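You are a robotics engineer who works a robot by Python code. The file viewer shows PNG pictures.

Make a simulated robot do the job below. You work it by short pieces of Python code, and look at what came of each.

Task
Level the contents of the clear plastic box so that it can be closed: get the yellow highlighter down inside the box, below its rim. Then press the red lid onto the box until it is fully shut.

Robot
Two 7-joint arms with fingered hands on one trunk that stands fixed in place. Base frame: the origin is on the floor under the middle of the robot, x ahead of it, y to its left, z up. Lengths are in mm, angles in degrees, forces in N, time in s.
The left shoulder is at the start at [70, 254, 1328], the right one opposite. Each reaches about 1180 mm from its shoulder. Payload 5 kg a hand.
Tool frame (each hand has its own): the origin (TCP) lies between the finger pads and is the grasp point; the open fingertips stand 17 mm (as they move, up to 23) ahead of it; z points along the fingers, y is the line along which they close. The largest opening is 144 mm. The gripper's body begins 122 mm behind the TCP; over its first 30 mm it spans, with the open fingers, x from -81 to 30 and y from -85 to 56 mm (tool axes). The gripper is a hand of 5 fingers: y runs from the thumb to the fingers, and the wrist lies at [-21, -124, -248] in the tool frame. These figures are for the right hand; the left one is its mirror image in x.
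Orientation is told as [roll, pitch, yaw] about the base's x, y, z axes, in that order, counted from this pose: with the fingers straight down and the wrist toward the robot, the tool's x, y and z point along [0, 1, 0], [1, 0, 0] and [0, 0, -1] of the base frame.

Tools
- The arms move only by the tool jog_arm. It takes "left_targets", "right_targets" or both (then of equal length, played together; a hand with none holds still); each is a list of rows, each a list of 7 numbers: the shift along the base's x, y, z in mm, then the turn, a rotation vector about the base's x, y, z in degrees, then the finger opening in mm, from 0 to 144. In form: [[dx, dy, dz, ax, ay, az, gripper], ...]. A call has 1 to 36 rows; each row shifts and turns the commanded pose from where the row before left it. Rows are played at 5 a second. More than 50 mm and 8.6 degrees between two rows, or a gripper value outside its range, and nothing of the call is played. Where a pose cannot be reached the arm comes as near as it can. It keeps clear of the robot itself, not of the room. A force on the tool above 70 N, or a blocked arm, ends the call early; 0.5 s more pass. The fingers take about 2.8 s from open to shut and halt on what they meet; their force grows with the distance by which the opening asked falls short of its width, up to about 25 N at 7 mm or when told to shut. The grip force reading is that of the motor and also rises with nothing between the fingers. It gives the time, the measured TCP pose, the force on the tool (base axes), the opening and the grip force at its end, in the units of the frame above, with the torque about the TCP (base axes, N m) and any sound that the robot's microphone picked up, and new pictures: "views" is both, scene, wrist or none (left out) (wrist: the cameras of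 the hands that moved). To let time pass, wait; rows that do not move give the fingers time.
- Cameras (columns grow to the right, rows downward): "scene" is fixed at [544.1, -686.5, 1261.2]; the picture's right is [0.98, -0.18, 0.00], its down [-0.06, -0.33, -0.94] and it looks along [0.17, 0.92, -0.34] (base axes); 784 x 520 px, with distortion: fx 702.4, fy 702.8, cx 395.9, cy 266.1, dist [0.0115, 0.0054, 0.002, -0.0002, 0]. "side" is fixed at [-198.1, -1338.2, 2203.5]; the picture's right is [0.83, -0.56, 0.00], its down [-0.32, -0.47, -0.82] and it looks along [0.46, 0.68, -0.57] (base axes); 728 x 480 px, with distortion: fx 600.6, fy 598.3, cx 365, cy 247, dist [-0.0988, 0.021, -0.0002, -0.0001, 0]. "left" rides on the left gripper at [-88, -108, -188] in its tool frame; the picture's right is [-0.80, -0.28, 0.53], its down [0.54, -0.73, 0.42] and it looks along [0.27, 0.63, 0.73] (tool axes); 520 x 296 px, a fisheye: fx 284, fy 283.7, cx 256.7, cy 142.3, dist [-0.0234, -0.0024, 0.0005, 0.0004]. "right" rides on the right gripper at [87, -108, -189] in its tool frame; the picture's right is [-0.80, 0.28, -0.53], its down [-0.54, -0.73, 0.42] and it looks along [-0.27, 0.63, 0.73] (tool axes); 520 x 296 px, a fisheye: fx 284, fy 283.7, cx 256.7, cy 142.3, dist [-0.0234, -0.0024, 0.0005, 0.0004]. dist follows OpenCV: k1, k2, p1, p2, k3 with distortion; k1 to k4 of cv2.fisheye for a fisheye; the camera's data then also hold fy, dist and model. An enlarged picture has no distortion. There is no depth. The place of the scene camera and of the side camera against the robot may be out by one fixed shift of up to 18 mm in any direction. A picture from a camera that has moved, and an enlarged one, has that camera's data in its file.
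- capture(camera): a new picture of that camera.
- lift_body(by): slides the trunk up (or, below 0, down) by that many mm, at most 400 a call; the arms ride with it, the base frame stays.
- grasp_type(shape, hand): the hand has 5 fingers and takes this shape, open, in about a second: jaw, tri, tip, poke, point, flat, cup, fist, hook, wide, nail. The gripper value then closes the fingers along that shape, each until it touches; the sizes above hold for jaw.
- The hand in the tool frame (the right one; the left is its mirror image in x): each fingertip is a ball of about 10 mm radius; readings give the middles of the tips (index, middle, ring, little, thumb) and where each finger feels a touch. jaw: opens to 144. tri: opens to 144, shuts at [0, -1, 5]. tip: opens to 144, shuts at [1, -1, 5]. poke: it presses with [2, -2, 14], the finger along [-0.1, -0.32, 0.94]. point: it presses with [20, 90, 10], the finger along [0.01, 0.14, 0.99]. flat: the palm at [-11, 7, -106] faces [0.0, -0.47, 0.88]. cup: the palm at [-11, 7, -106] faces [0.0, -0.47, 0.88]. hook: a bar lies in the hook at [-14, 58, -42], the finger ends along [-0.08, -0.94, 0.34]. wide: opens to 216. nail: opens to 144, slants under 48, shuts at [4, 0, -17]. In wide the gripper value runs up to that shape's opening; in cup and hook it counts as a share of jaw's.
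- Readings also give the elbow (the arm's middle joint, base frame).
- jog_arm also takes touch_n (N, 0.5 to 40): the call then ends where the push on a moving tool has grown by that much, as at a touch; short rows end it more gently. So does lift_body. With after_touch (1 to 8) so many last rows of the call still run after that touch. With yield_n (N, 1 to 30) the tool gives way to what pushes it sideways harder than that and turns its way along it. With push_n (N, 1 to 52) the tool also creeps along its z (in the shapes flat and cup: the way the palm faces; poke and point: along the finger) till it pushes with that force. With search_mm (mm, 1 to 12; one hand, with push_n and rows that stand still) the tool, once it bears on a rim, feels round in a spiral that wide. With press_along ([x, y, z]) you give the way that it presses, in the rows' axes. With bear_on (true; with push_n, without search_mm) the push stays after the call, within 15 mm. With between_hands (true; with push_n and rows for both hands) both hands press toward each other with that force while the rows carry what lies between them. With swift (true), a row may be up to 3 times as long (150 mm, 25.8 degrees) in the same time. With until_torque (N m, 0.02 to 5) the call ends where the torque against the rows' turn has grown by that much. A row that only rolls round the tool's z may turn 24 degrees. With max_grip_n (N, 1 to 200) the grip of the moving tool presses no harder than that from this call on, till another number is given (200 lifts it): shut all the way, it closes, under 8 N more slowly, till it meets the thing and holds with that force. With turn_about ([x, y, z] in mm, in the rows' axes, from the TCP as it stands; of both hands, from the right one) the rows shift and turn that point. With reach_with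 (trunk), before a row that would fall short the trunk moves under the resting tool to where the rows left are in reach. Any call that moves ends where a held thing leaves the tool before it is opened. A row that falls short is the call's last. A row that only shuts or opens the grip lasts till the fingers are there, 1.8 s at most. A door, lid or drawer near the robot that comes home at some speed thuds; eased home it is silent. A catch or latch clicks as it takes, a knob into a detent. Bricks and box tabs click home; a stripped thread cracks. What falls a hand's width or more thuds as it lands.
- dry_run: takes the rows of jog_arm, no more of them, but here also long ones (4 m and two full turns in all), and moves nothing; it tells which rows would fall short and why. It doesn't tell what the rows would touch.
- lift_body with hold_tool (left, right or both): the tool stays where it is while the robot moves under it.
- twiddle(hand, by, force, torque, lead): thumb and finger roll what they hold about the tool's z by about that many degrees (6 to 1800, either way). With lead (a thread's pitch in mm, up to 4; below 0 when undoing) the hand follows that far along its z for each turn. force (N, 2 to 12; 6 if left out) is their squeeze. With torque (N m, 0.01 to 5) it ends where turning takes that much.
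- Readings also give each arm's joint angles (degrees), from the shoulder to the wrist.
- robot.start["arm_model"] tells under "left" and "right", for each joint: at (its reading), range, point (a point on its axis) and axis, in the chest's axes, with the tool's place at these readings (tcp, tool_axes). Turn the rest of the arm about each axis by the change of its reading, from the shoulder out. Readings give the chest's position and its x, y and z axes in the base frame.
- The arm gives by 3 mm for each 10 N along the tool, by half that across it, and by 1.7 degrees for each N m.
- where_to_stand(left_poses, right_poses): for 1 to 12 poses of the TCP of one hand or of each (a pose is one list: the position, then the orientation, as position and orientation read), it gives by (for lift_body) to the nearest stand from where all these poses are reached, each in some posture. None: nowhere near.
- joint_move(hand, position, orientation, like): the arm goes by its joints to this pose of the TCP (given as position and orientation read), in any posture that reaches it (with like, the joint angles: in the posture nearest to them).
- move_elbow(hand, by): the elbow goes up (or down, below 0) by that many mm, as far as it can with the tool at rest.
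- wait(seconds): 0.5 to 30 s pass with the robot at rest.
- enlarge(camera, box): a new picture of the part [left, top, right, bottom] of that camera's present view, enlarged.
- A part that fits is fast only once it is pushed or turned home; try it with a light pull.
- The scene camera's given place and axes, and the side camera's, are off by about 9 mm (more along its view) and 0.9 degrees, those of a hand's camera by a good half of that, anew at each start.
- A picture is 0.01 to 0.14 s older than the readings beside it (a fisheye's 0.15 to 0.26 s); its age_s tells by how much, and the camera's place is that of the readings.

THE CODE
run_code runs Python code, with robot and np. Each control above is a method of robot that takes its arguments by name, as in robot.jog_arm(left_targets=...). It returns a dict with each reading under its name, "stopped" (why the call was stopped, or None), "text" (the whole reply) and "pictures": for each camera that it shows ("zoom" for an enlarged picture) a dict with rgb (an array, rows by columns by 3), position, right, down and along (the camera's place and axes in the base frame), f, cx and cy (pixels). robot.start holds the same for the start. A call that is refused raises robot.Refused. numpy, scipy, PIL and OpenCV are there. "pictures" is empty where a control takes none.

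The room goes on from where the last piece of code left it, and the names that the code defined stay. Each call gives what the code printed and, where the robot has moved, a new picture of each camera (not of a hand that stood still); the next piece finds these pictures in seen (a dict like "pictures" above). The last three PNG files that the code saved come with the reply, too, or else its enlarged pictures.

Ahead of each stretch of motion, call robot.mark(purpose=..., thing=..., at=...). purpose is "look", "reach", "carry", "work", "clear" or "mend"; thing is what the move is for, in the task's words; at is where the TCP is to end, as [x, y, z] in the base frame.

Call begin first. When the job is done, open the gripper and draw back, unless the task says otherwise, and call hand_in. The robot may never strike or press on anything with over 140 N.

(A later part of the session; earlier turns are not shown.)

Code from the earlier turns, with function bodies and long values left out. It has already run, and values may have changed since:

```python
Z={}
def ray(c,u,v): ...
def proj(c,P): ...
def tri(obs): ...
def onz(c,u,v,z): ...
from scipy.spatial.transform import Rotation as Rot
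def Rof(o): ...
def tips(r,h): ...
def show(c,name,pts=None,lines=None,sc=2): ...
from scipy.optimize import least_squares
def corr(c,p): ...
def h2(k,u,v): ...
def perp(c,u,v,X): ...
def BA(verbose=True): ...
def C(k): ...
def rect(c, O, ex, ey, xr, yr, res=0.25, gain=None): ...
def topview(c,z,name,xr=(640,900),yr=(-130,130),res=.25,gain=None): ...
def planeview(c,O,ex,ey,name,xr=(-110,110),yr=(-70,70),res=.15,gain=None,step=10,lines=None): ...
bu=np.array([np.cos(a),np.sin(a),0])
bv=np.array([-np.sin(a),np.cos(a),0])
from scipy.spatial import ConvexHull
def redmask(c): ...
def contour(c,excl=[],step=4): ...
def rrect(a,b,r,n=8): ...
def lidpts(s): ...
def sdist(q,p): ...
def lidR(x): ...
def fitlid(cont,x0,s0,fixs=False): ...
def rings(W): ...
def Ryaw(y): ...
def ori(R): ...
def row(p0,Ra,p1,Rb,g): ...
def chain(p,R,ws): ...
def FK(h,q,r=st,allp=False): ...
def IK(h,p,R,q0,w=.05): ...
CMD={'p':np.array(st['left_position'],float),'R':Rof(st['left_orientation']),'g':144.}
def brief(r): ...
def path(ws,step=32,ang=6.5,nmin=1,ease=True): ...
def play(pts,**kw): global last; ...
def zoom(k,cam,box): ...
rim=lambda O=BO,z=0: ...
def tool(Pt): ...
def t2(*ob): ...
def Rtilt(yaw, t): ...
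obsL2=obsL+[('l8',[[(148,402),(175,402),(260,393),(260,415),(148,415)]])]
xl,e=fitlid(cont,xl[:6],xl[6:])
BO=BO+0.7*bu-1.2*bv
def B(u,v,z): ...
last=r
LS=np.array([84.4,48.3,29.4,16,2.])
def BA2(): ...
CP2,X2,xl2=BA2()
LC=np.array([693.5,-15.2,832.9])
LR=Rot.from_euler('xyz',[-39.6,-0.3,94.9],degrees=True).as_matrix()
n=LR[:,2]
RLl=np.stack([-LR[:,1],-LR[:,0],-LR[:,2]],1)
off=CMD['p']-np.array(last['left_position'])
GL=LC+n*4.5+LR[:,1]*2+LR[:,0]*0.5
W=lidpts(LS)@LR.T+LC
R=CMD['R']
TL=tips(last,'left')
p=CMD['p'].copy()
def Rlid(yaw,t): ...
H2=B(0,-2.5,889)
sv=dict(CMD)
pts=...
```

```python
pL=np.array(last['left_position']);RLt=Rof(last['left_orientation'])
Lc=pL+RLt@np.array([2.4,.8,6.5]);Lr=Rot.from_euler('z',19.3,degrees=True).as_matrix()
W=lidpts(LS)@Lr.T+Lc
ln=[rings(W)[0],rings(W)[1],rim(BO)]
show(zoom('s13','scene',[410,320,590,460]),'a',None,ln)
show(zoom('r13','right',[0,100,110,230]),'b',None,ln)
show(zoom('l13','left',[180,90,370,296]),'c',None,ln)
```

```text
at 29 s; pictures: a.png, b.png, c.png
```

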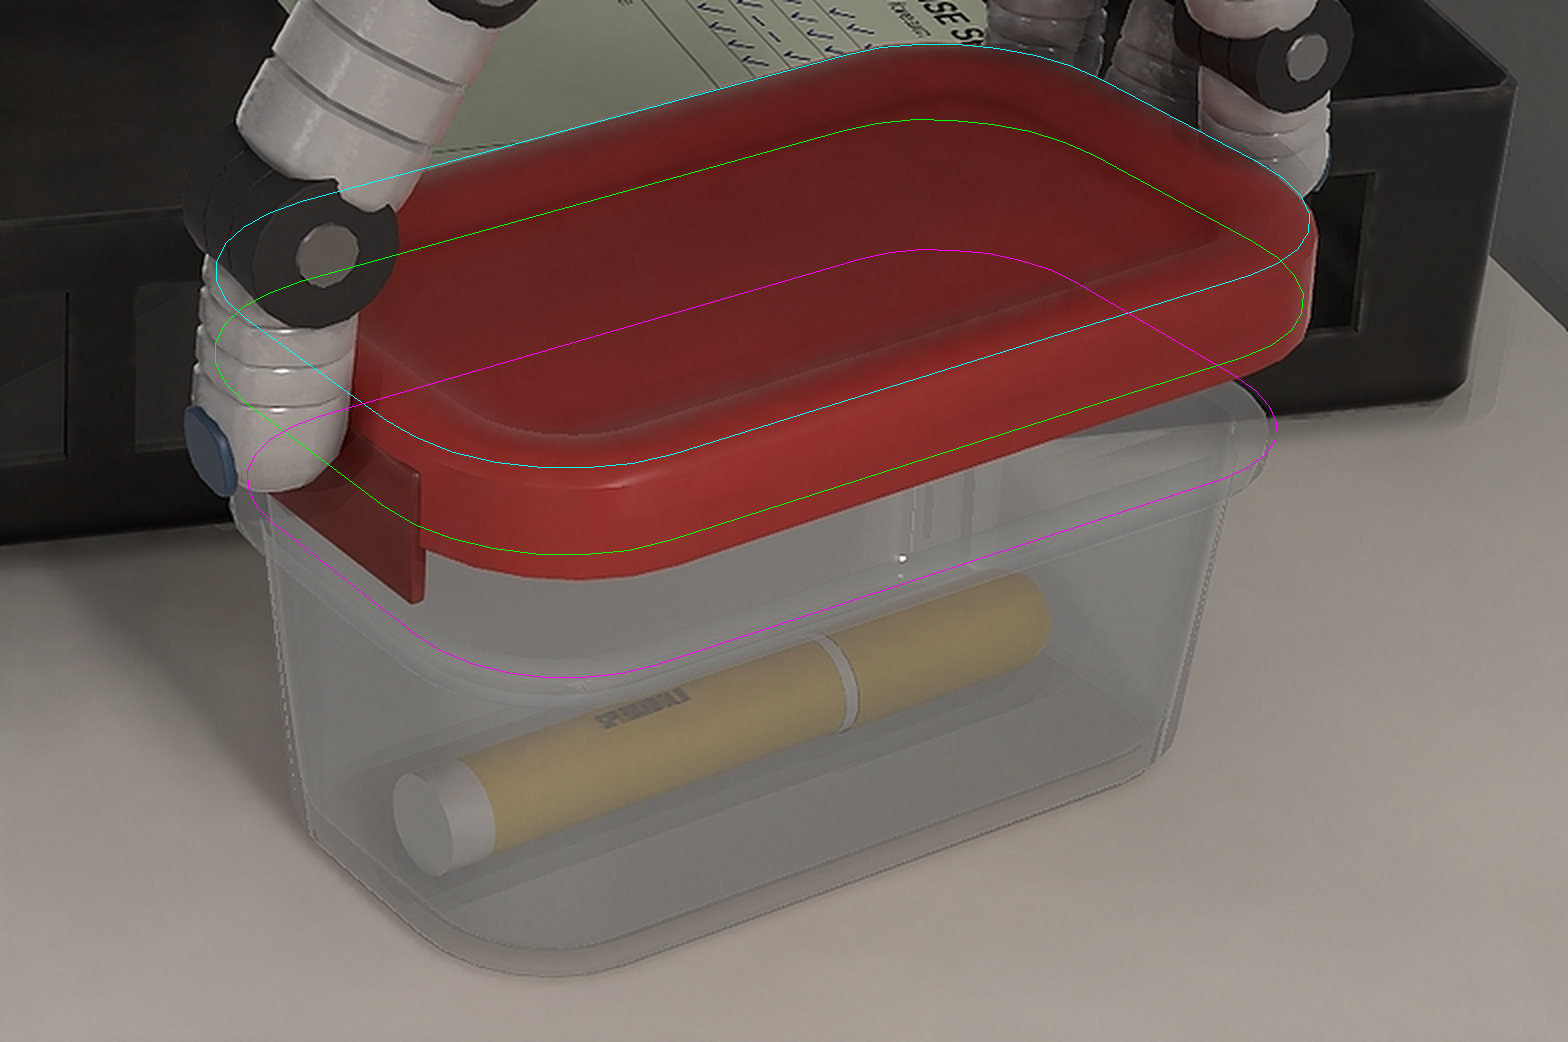

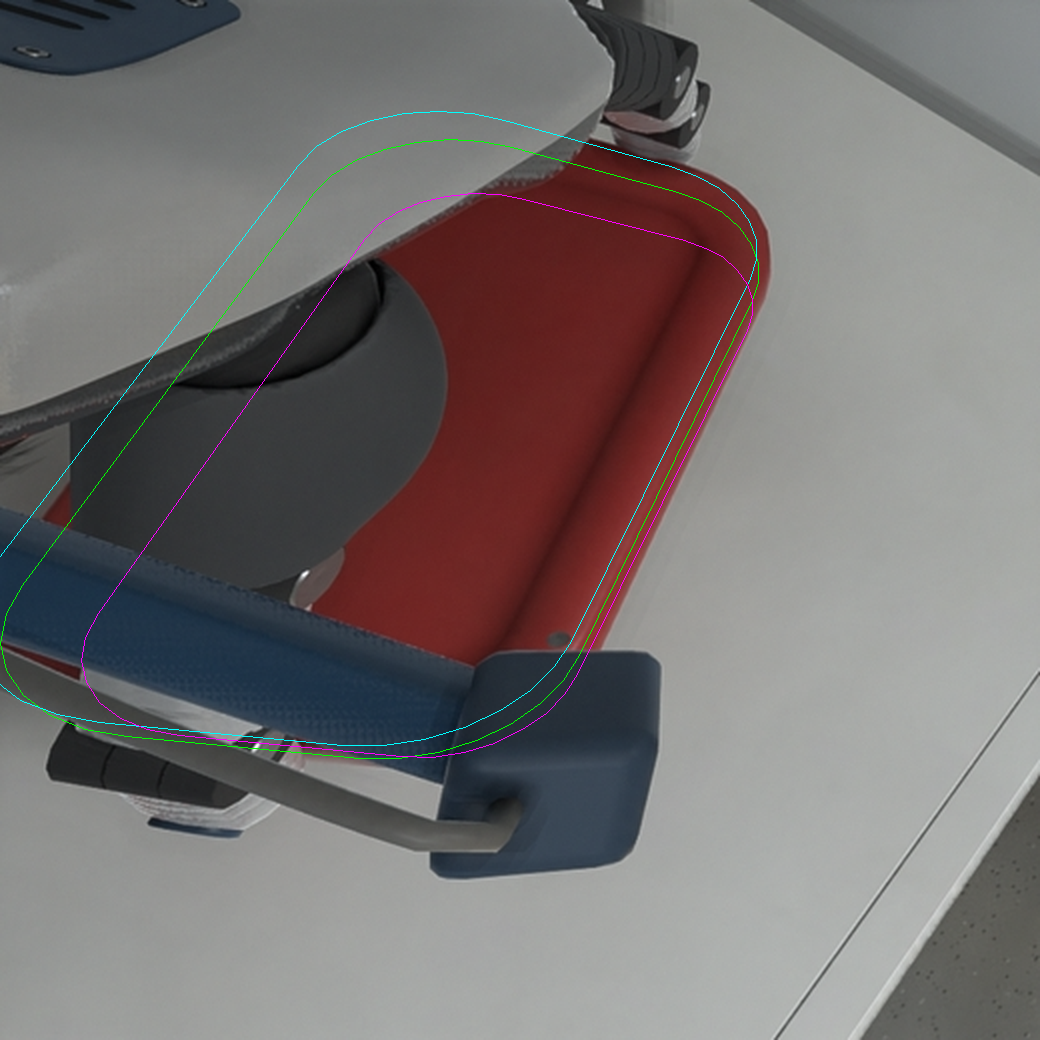

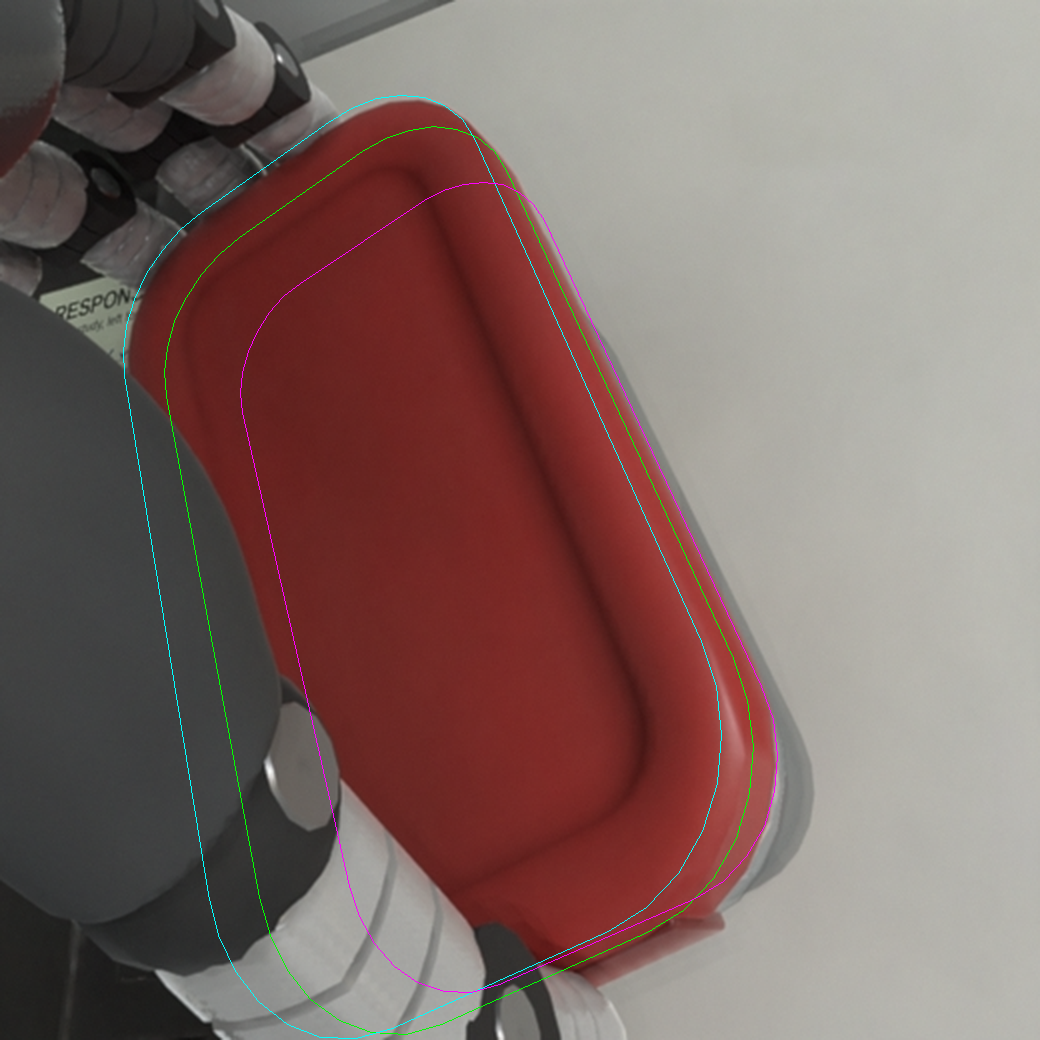

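```python
show(C('s13'),'a')
show(zoom('d13','side',[345,240,425,315]),'b',None,ln)
show(zoom('s14','scene',[415,350,515,455]),'c')
```

```text
at 29 s; pictures: a.png, b.png, c.png
```

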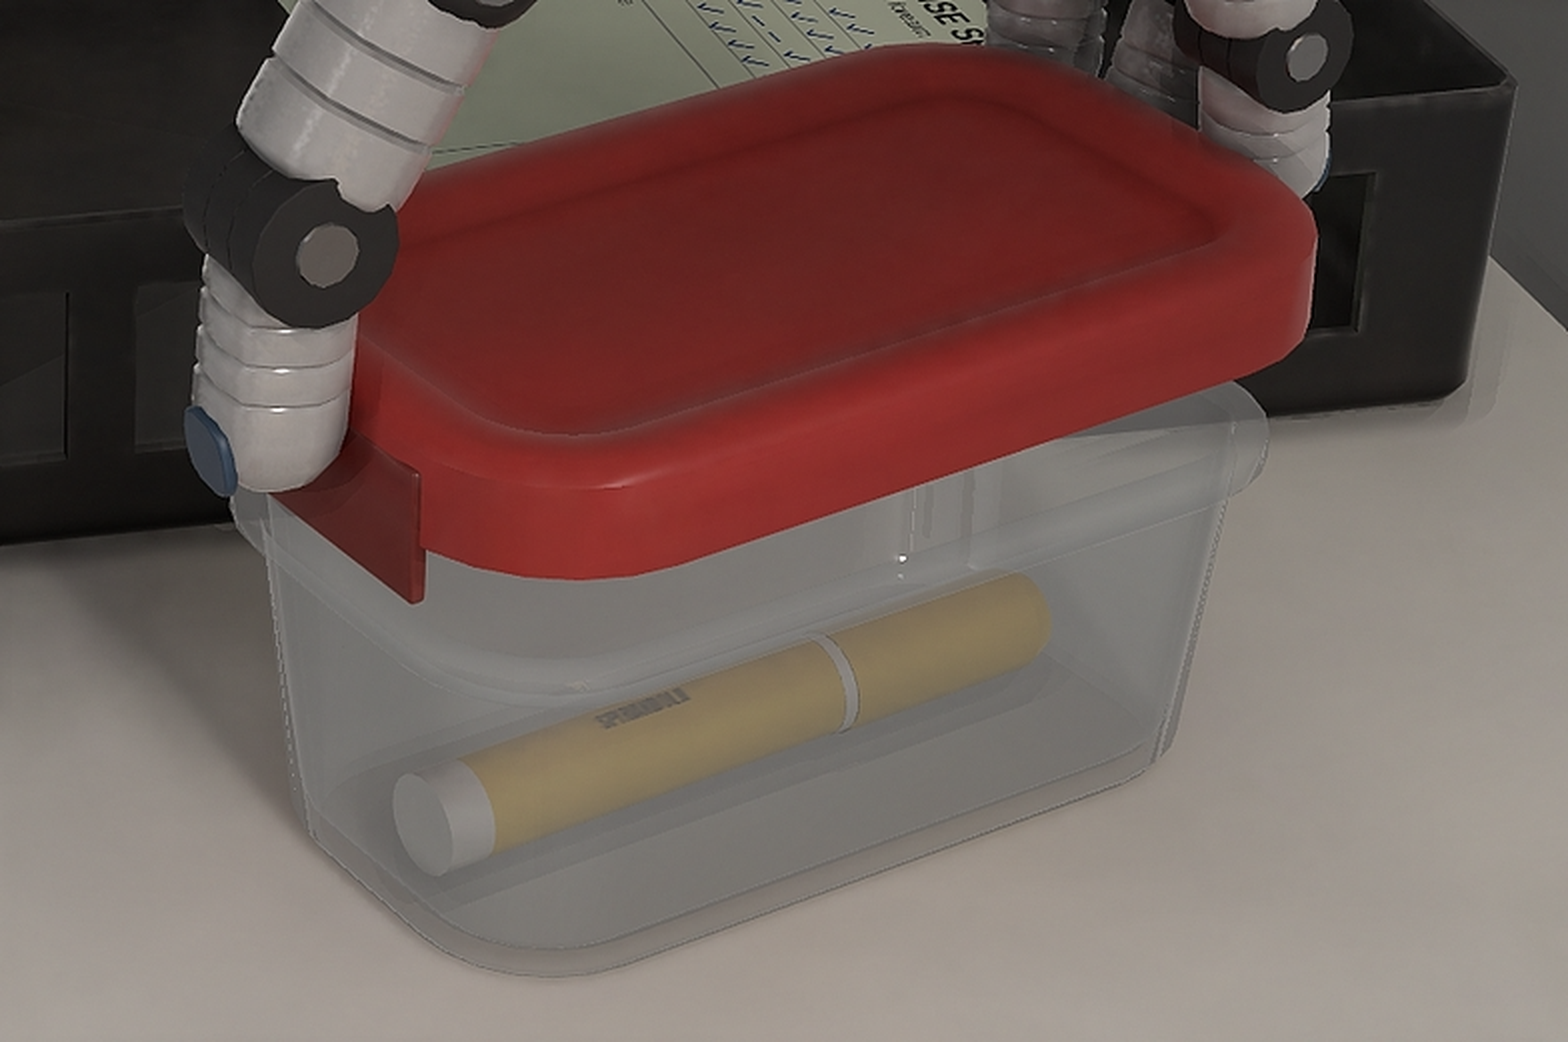

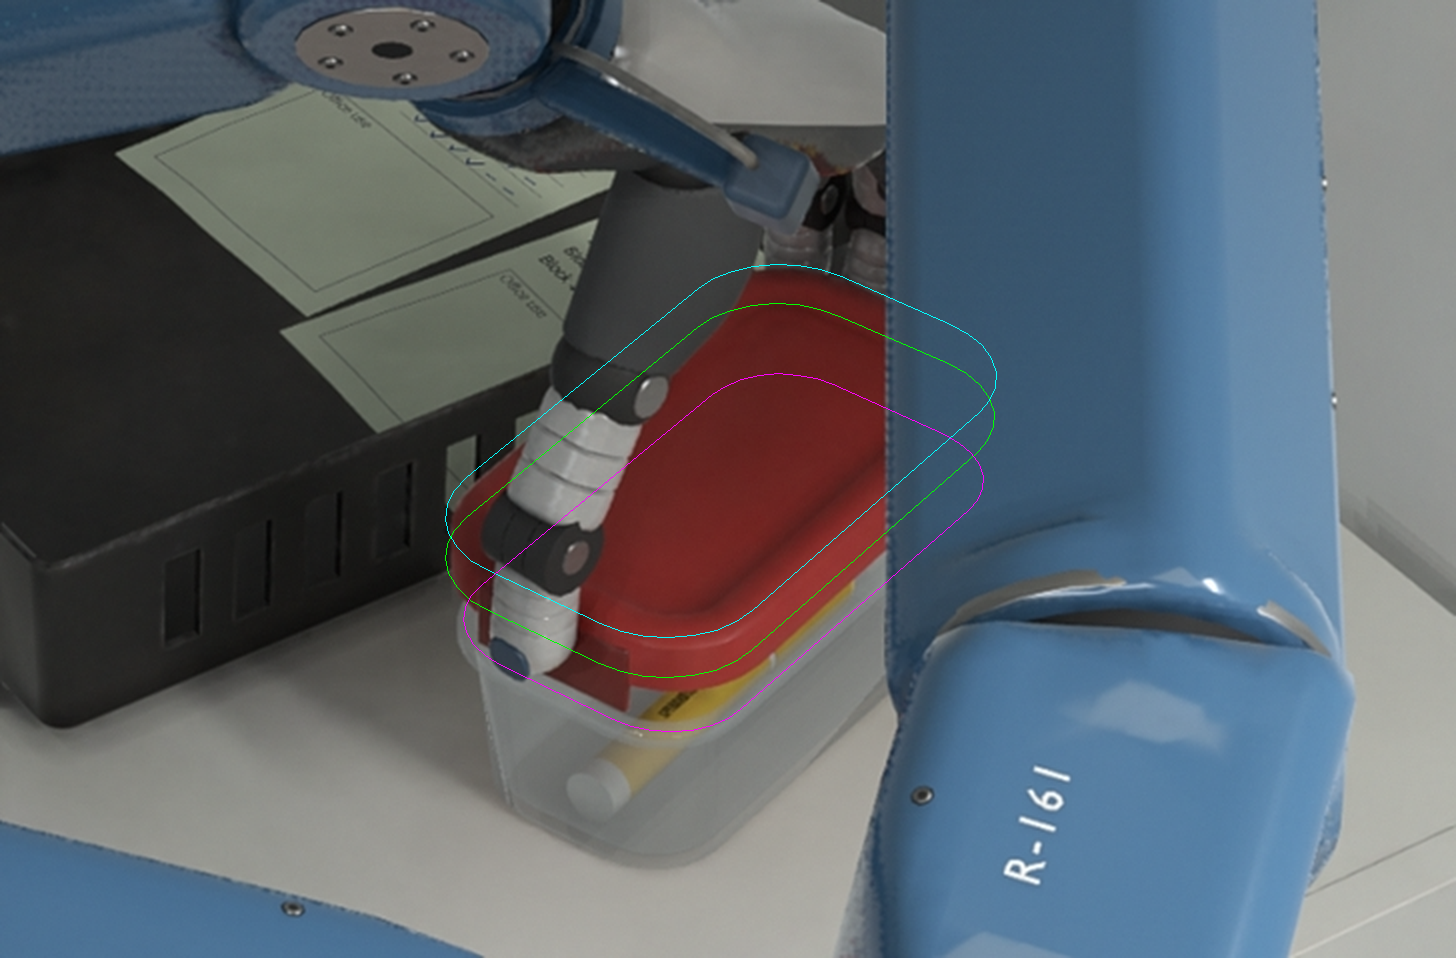

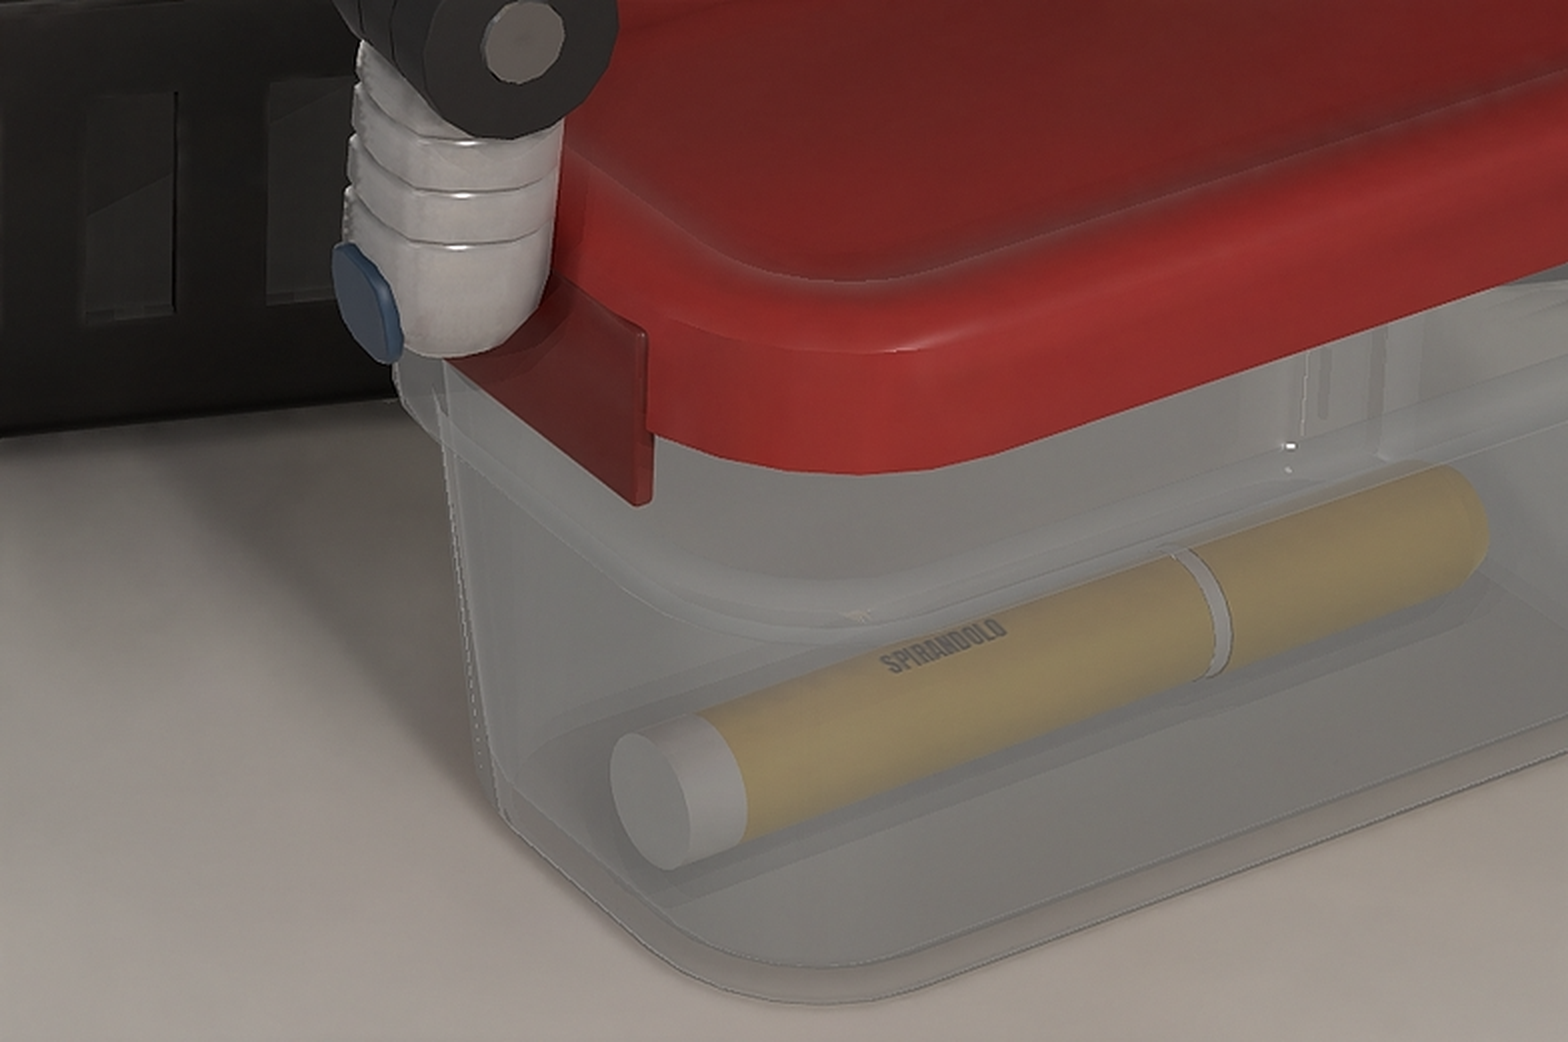

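```python
def ex2(*polys): return [[(x/2,y/2) for x,y in p] for p in polys]
obsH=[('s13',ex2([(150,100),(460,100),(440,560),(440,640),(150,640)])),
('r13',ex2([(0,0),(620,0),(620,165),(480,400),(350,640),(620,640),(620,1040),(0,1040)])),
('l13',ex2([(0,330),(140,380),(300,640),(560,920),(700,890),(760,900),(760,1040),(0,1040)])),
('d13',ex2([(465,440),(700,200),(770,260),(770,300),(640,600),(640,720),(470,720)],[(875,0),(1000,0),(1000,900),(875,900)]))]
contH=[(C(k),contour(Z[k],e,step=5)) for k,e in obsH]
for shp in ([84.06,48.1,29.35,15.01,.36],[84.6,48.58,29.32,16,2.5]):
    xh,e=fitlid(contH,[795,11,882,0,0,19],np.array(shp),fixs=True);print(np.round(xh,2).tolist(),e,'box frame',(xh[:3]-BO)@bu,(xh[:3]-BO)@bv)
# shape fitted over both poses
contA=[(C(k),contour(Z[k],e,step=5)) for k,e in obsL2]
def resJ(x):
    r=[]
    for cs,xx in((contA,x[:6]),(contH,x[6:12])):
        Wl=lidpts(x[12:])@lidR(xx).T+xx[:3]
        for c,p in cs: r.append((sdist(proj(c,Wl),p)+.5)*((xx[:3]-c['position'])@c['along'])/c['f'])
    return np.concatenate(r)
s=least_squares(resJ,np.r_[xl[:6],xh,84.4,48.3,29.4,16,3],loss='cauchy',f_scale=.4);print(np.round(s.x,2).tolist(),np.median(np.abs(s.fun)))
xh=s.x[6:12];LS=s.x[12:]
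W=lidpts(LS)@lidR(xh).T+xh[:3]
show(C('s13'),'a',None,rings(W));show(C('r13'),'b',None,rings(W));show(C('l13'),'c',None,rings(W))
```

```text
[795.25, 10.29, 881.34, 1.23, -0.41, 19.63] 3.9680940412495422 box frame -1.171345278941754 -0.6063981061562934
[795.22, 10.88, 880.98, 0.81, -0.3, 19.7] 4.016222185576408 box frame -1.0123162423719785 -0.03346285855366619
[694.79, -14.66, 831.44, -39.8, -0.39, 94.77, 794.51, 10.13, 880.2, -0.26, -0.31, 19.75, 84.15, 48.31, 30.51, 17.97, 2.12] 0.33199917950907387
at 29 s; pictures: a.png, b.png, c.png
```

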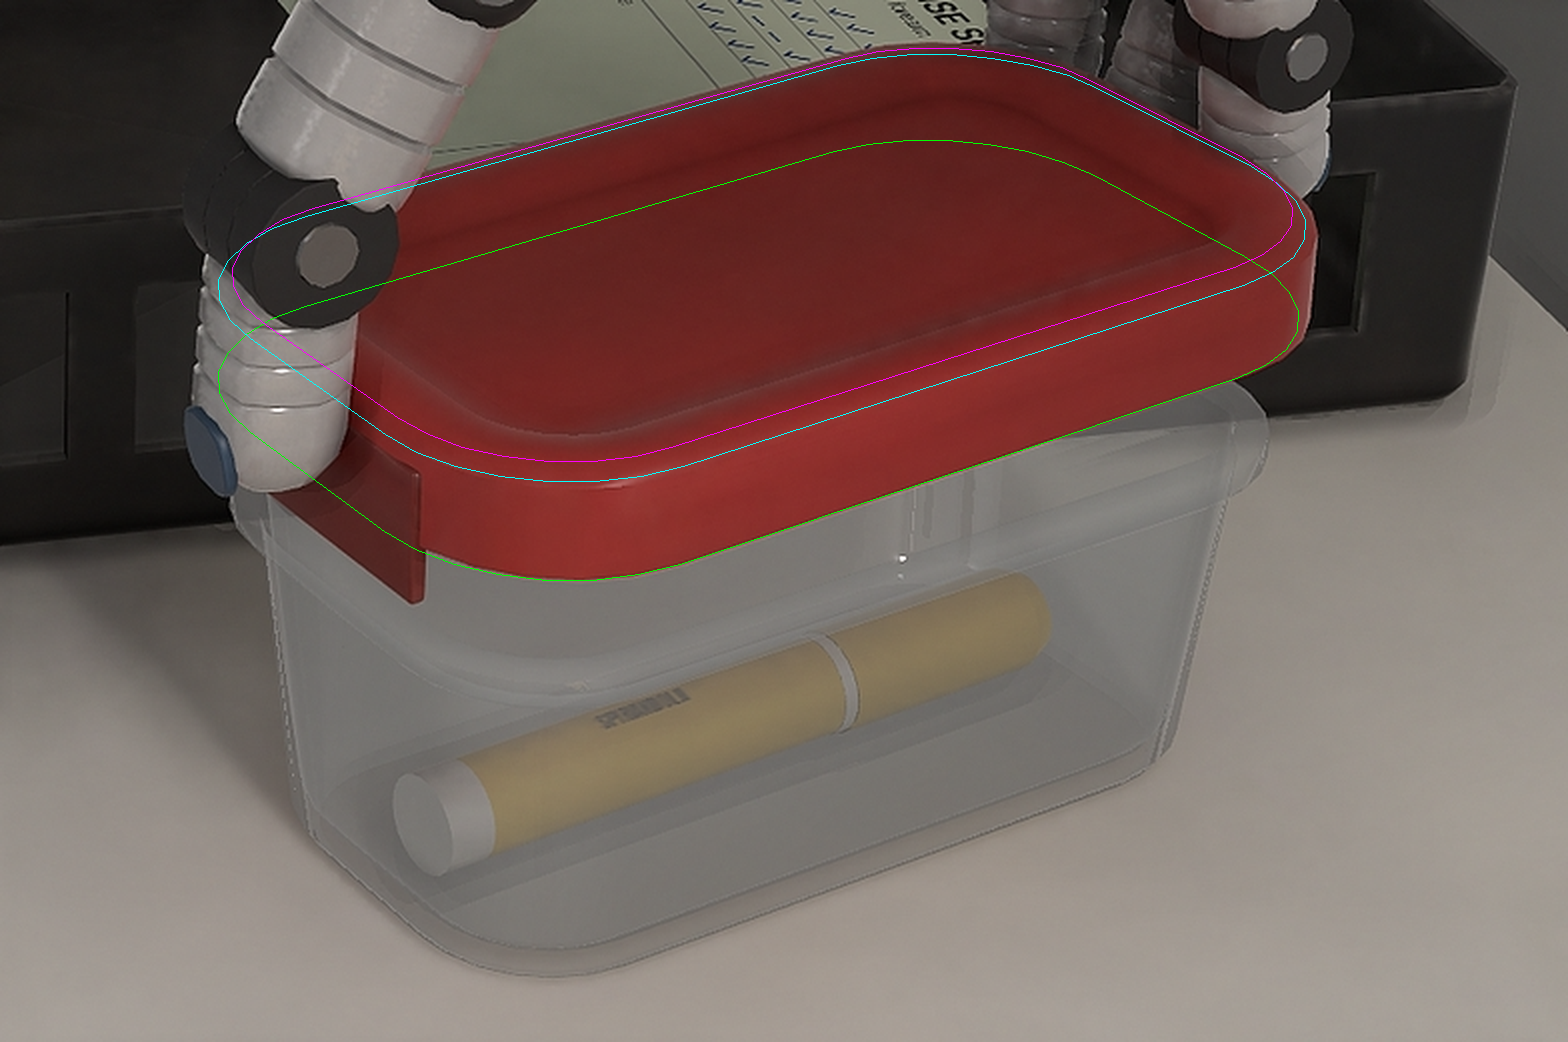

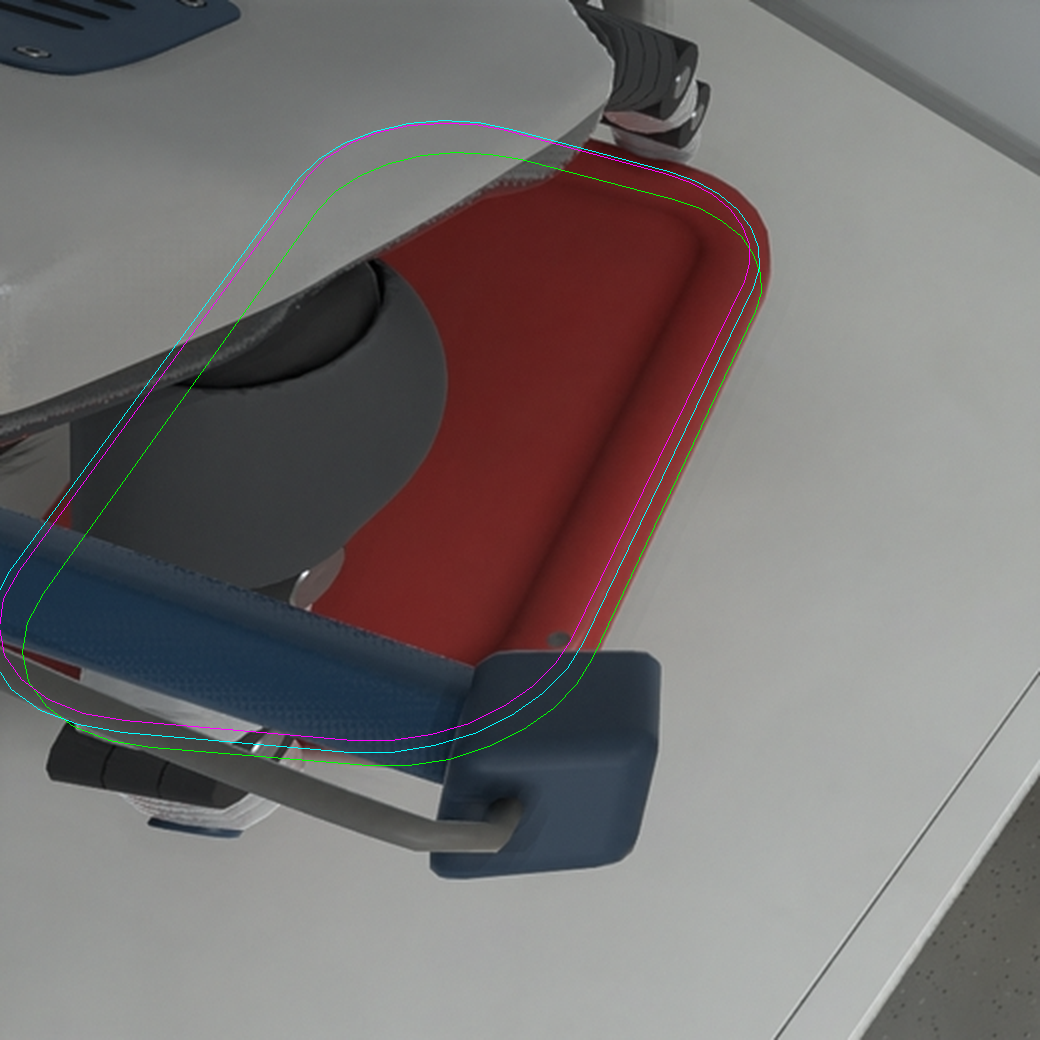

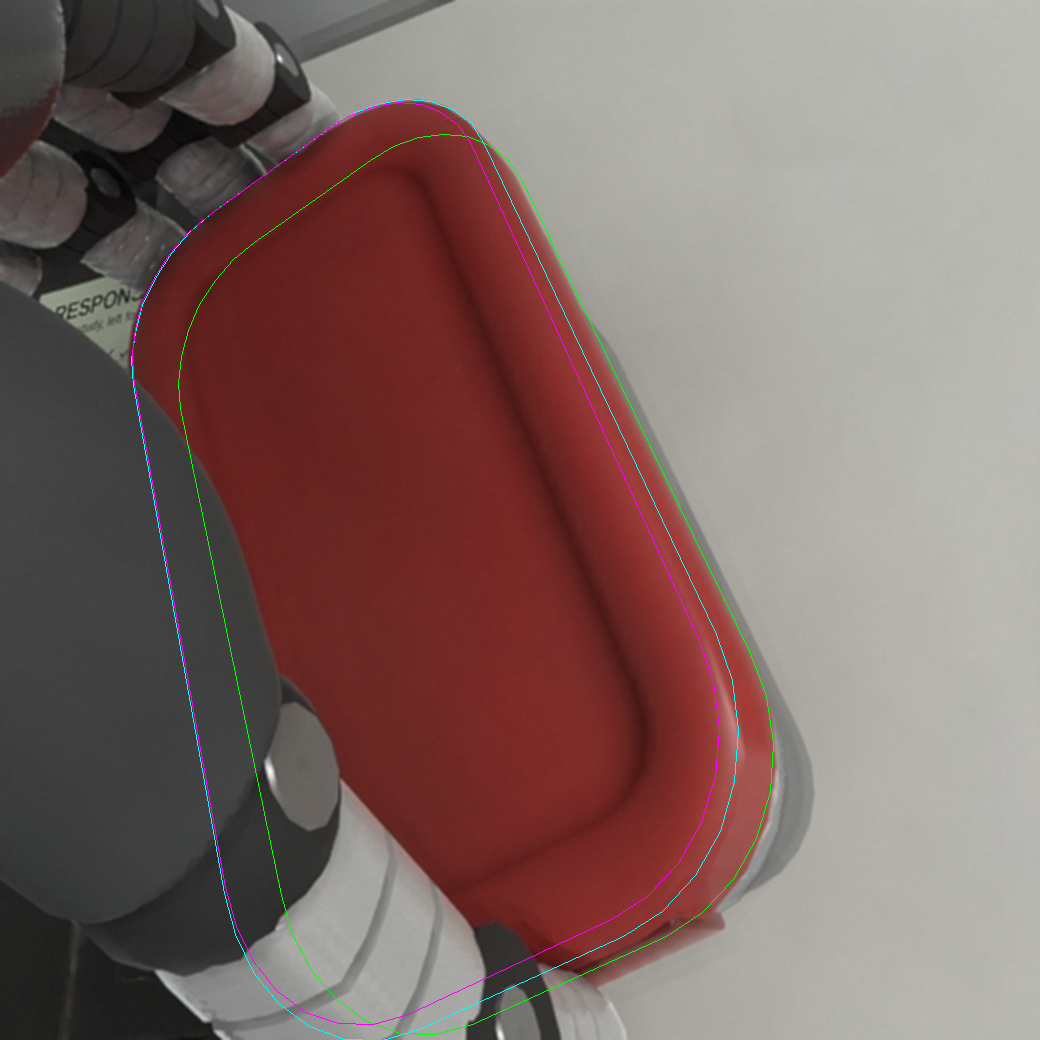

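```python
def pts2(L): return (np.array(L,float)+.5)/2-.5
lidobs=[('s13',pts2([(430,172),(600,124),(800,69),(880,47),(940,43),(1000,47),(1070,63),(1110,80),(1190,126),(1280,180),(1312,208),(1318,235),(1311,320),(1305,338),(1283,360),(1235,380),(1000,456),(800,524),(690,561),(635,574),(575,580),(520,577),(470,567),(428,550)])),
('r13',pts2([(592,139),(680,163),(715,176),(750,200),(767,230),(771,260),(767,290),(700,437),(650,548),(603,650),(45,518),(70,487)])),
('d13',pts2([(450,540),(458,500),(490,468),(770,267),(800,268),(880,298),(660,689),(700,687),(740,675),(810,615),(885,547)]))]
from scipy.ndimage import map_coordinates, gaussian_filter
def snap(c,Wm,p,rng=3.0):
    q=proj(c,Wm);E=ConvexHull(q).equations;im=gaussian_filter(c['rgb'].astype(float),(.7,.7,0));out=[]
    for x in p:
        e=E[np.argmax(E[:,:2]@x+E[:,2])];nn=e[:2];tt=np.array([-nn[1],nn[0]]);s=np.arange(-rng,rng+.01,.25)
        G=x+s[:,None,None]*nn+np.arange(-2,2.1,1)[None,:,None]*tt
        pr=np.stack([map_coordinates(im[...,k],[G[...,1],G[...,0]],order=1).mean(1) for k in range(3)],1)
        g=np.linalg.norm(np.gradient(pr,axis=0),axis=1);out.append(x+s[np.argmax(g)]*nn)
    return np.array(out)
lidobs=[(k,snap(C(k),W,p,2)) for k,p in lidobs]
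def resL(x):
    Wl=lidpts(x[6:])@lidR(x).T+x[:3];r=[]
    for k,p in lidobs:
        c=C(k);r.append(sdist(proj(c,Wl),p)*((x[:3]-c['position'])@c['along'])/c['f']/(.4 if k[0]!='d' else .8))
    r.append((x[6:]-[84.6,48.6,29,16.5,3])/[.4,.4,2,1,1.5]);r.append(x[3:5]/1.5)
    return np.concatenate(r)
s=least_squares(resL,np.r_[xh,LS],loss='soft_l1');xh2=s.x;print('lid',np.round(xh2,2).tolist(),np.sqrt(np.mean(s.fun**2)),np.sqrt(np.diag(np.linalg.inv(s.jac.T@s.jac))).round(2).tolist())
print('box frame',(xh2[:3]-BO)@bu,(xh2[:3]-BO)@bv)
# box: rim prism and tapered body
def boxparts(x):
    cx,cy,yaw,zr,a,b,r,t,ab,bb,rb,at,bt=x
    Rz=Rot.from_euler('z',yaw,degrees=True).as_matrix();c0=np.array([cx,cy,0])
    rimp=np.vstack([np.c_[rrect(a,b,r),np.full(32,zr-t)],np.c_[rrect(a,b,r),np.full(32,zr-1)],np.c_[rrect(a-1,b-1,r-1),np.full(32,zr)]])@Rz.T+c0
    body=np.vstack([np.c_[rrect(ab-2.5,bb-2.5,rb-2.5),np.full(32,801.2)],np.c_[rrect(ab,bb,rb),np.full(32,804.5)],np.c_[rrect(at,bt,r-(a-at)),np.full(32,zr-t)]])@Rz.T+c0
    return rimp,body
xb=np.array([BO[0]-1,BO[1],19,861.5,80.5,44.5,25,6,70,34,15,76,40])
rimobs=[('s13',pts2([(1268,440),(1265,465),(1258,412),(1240,388),(1245,488),(230,505),(238,527),(258,548)])),
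('s7',pts2([(400,540),(550,497),(700,455),(980,465),(1050,505),(1100,555),(1101,590),(1085,610)])),
('r1',pts2([(245,432),(300,353),(380,238),(500,132),(540,134),(600,149),(670,167),(705,187),(722,212),(690,298),(640,414),(595,512),(565,541)])),
('d13',pts2([(458,620),(462,650)]))]
bodyobs=[('s13',pts2([(310,840),(370,890),(440,945),(500,970),(560,977),(620,968),(760,918),(900,868),(1130,783),(1168,752),(272,590),(291,780),(1220,530),(1180,720)])),
('d13',pts2([(485,700),(500,790),(560,832),(620,862),(660,867),(700,855),(800,765)]))]
rp,bp=boxparts(xb)
rimobs=[(k,snap(C(k),rp,p,2)) for k,p in rimobs];bodyobs=[(k,snap(C(k),bp,p,2)) for k,p in bodyobs]
def resB(x):
    rp,bp=boxparts(x);r=[]
    for ob,Wm in((rimobs,rp),(bodyobs,bp)):
        for k,p in ob:
            c=C(k);r.append(sdist(proj(c,Wm),p)*((BO-c['position'])@c['along'])/c['f']/(.4 if k[0]!='d' else .8))
    r.append((x[3:]-xb[3:])/[1,2,2,3,2,5,5,5,3,3]);r.append([((x[4]-x[5])-36)/.7,((x[8]-x[9])-36)/1.5,((x[11]-x[12])-36)/1.])
    return np.concatenate(r)
s=least_squares(resB,xb,loss='soft_l1');xb2=s.x;print('box',np.round(xb2,2).tolist(),np.sqrt(np.mean(s.fun**2)),np.sqrt(np.diag(np.linalg.inv(s.jac.T@s.jac))).round(2).tolist())
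dd=np.r_[xb2[:2]-xh2[:2],0];print('box - lid: u',dd@bu,'v',dd@bv,'yaw',xb2[2]-xh2[5])
rp,bp=boxparts(xb2);W=lidpts(xh2[6:])@lidR(xh2).T+xh2[:3]
cl=lambda A:np.vstack([A,A[:1]])
ln=[cl(rp[:32]),cl(rp[32:64]),cl(bp[:32]),rings(W)[0],rings(W)[1]]
show(C('s13'),'a',None,ln);show(C('r1'),'b',None,ln[:3]);show(C('l13'),'c',None,ln)
```

```text
lid [795.49, 10.51, 881.48, 0.83, -0.26, 19.81, 84.82, 48.91, 29.42, 16.0, 1.32] 1.4188844678112353 [0.37, 0.36, 0.47, 0.52, 0.24, 0.27, 0.42, 0.23, 0.89, 0.96, 1.66]
box frame -0.8693130956847784 -0.47294747920561775
box [794.08, 10.43, 19.44, 861.62, 81.52, 45.31, 27.37, 4.37, 71.48, 34.7, 19.35, 77.03, 41.05] 1.25574339859321 [0.21, 0.25, 0.22, 0.43, 0.38, 0.19, 0.9, 0.65, 0.43, 0.37, 1.36, 0.75, 0.57]
box - lid: u -1.3626254757398364 v 0.3804585476942252 yaw -0.3744094036317982
at 29 s; pictures: a.png, b.png, c.png
```

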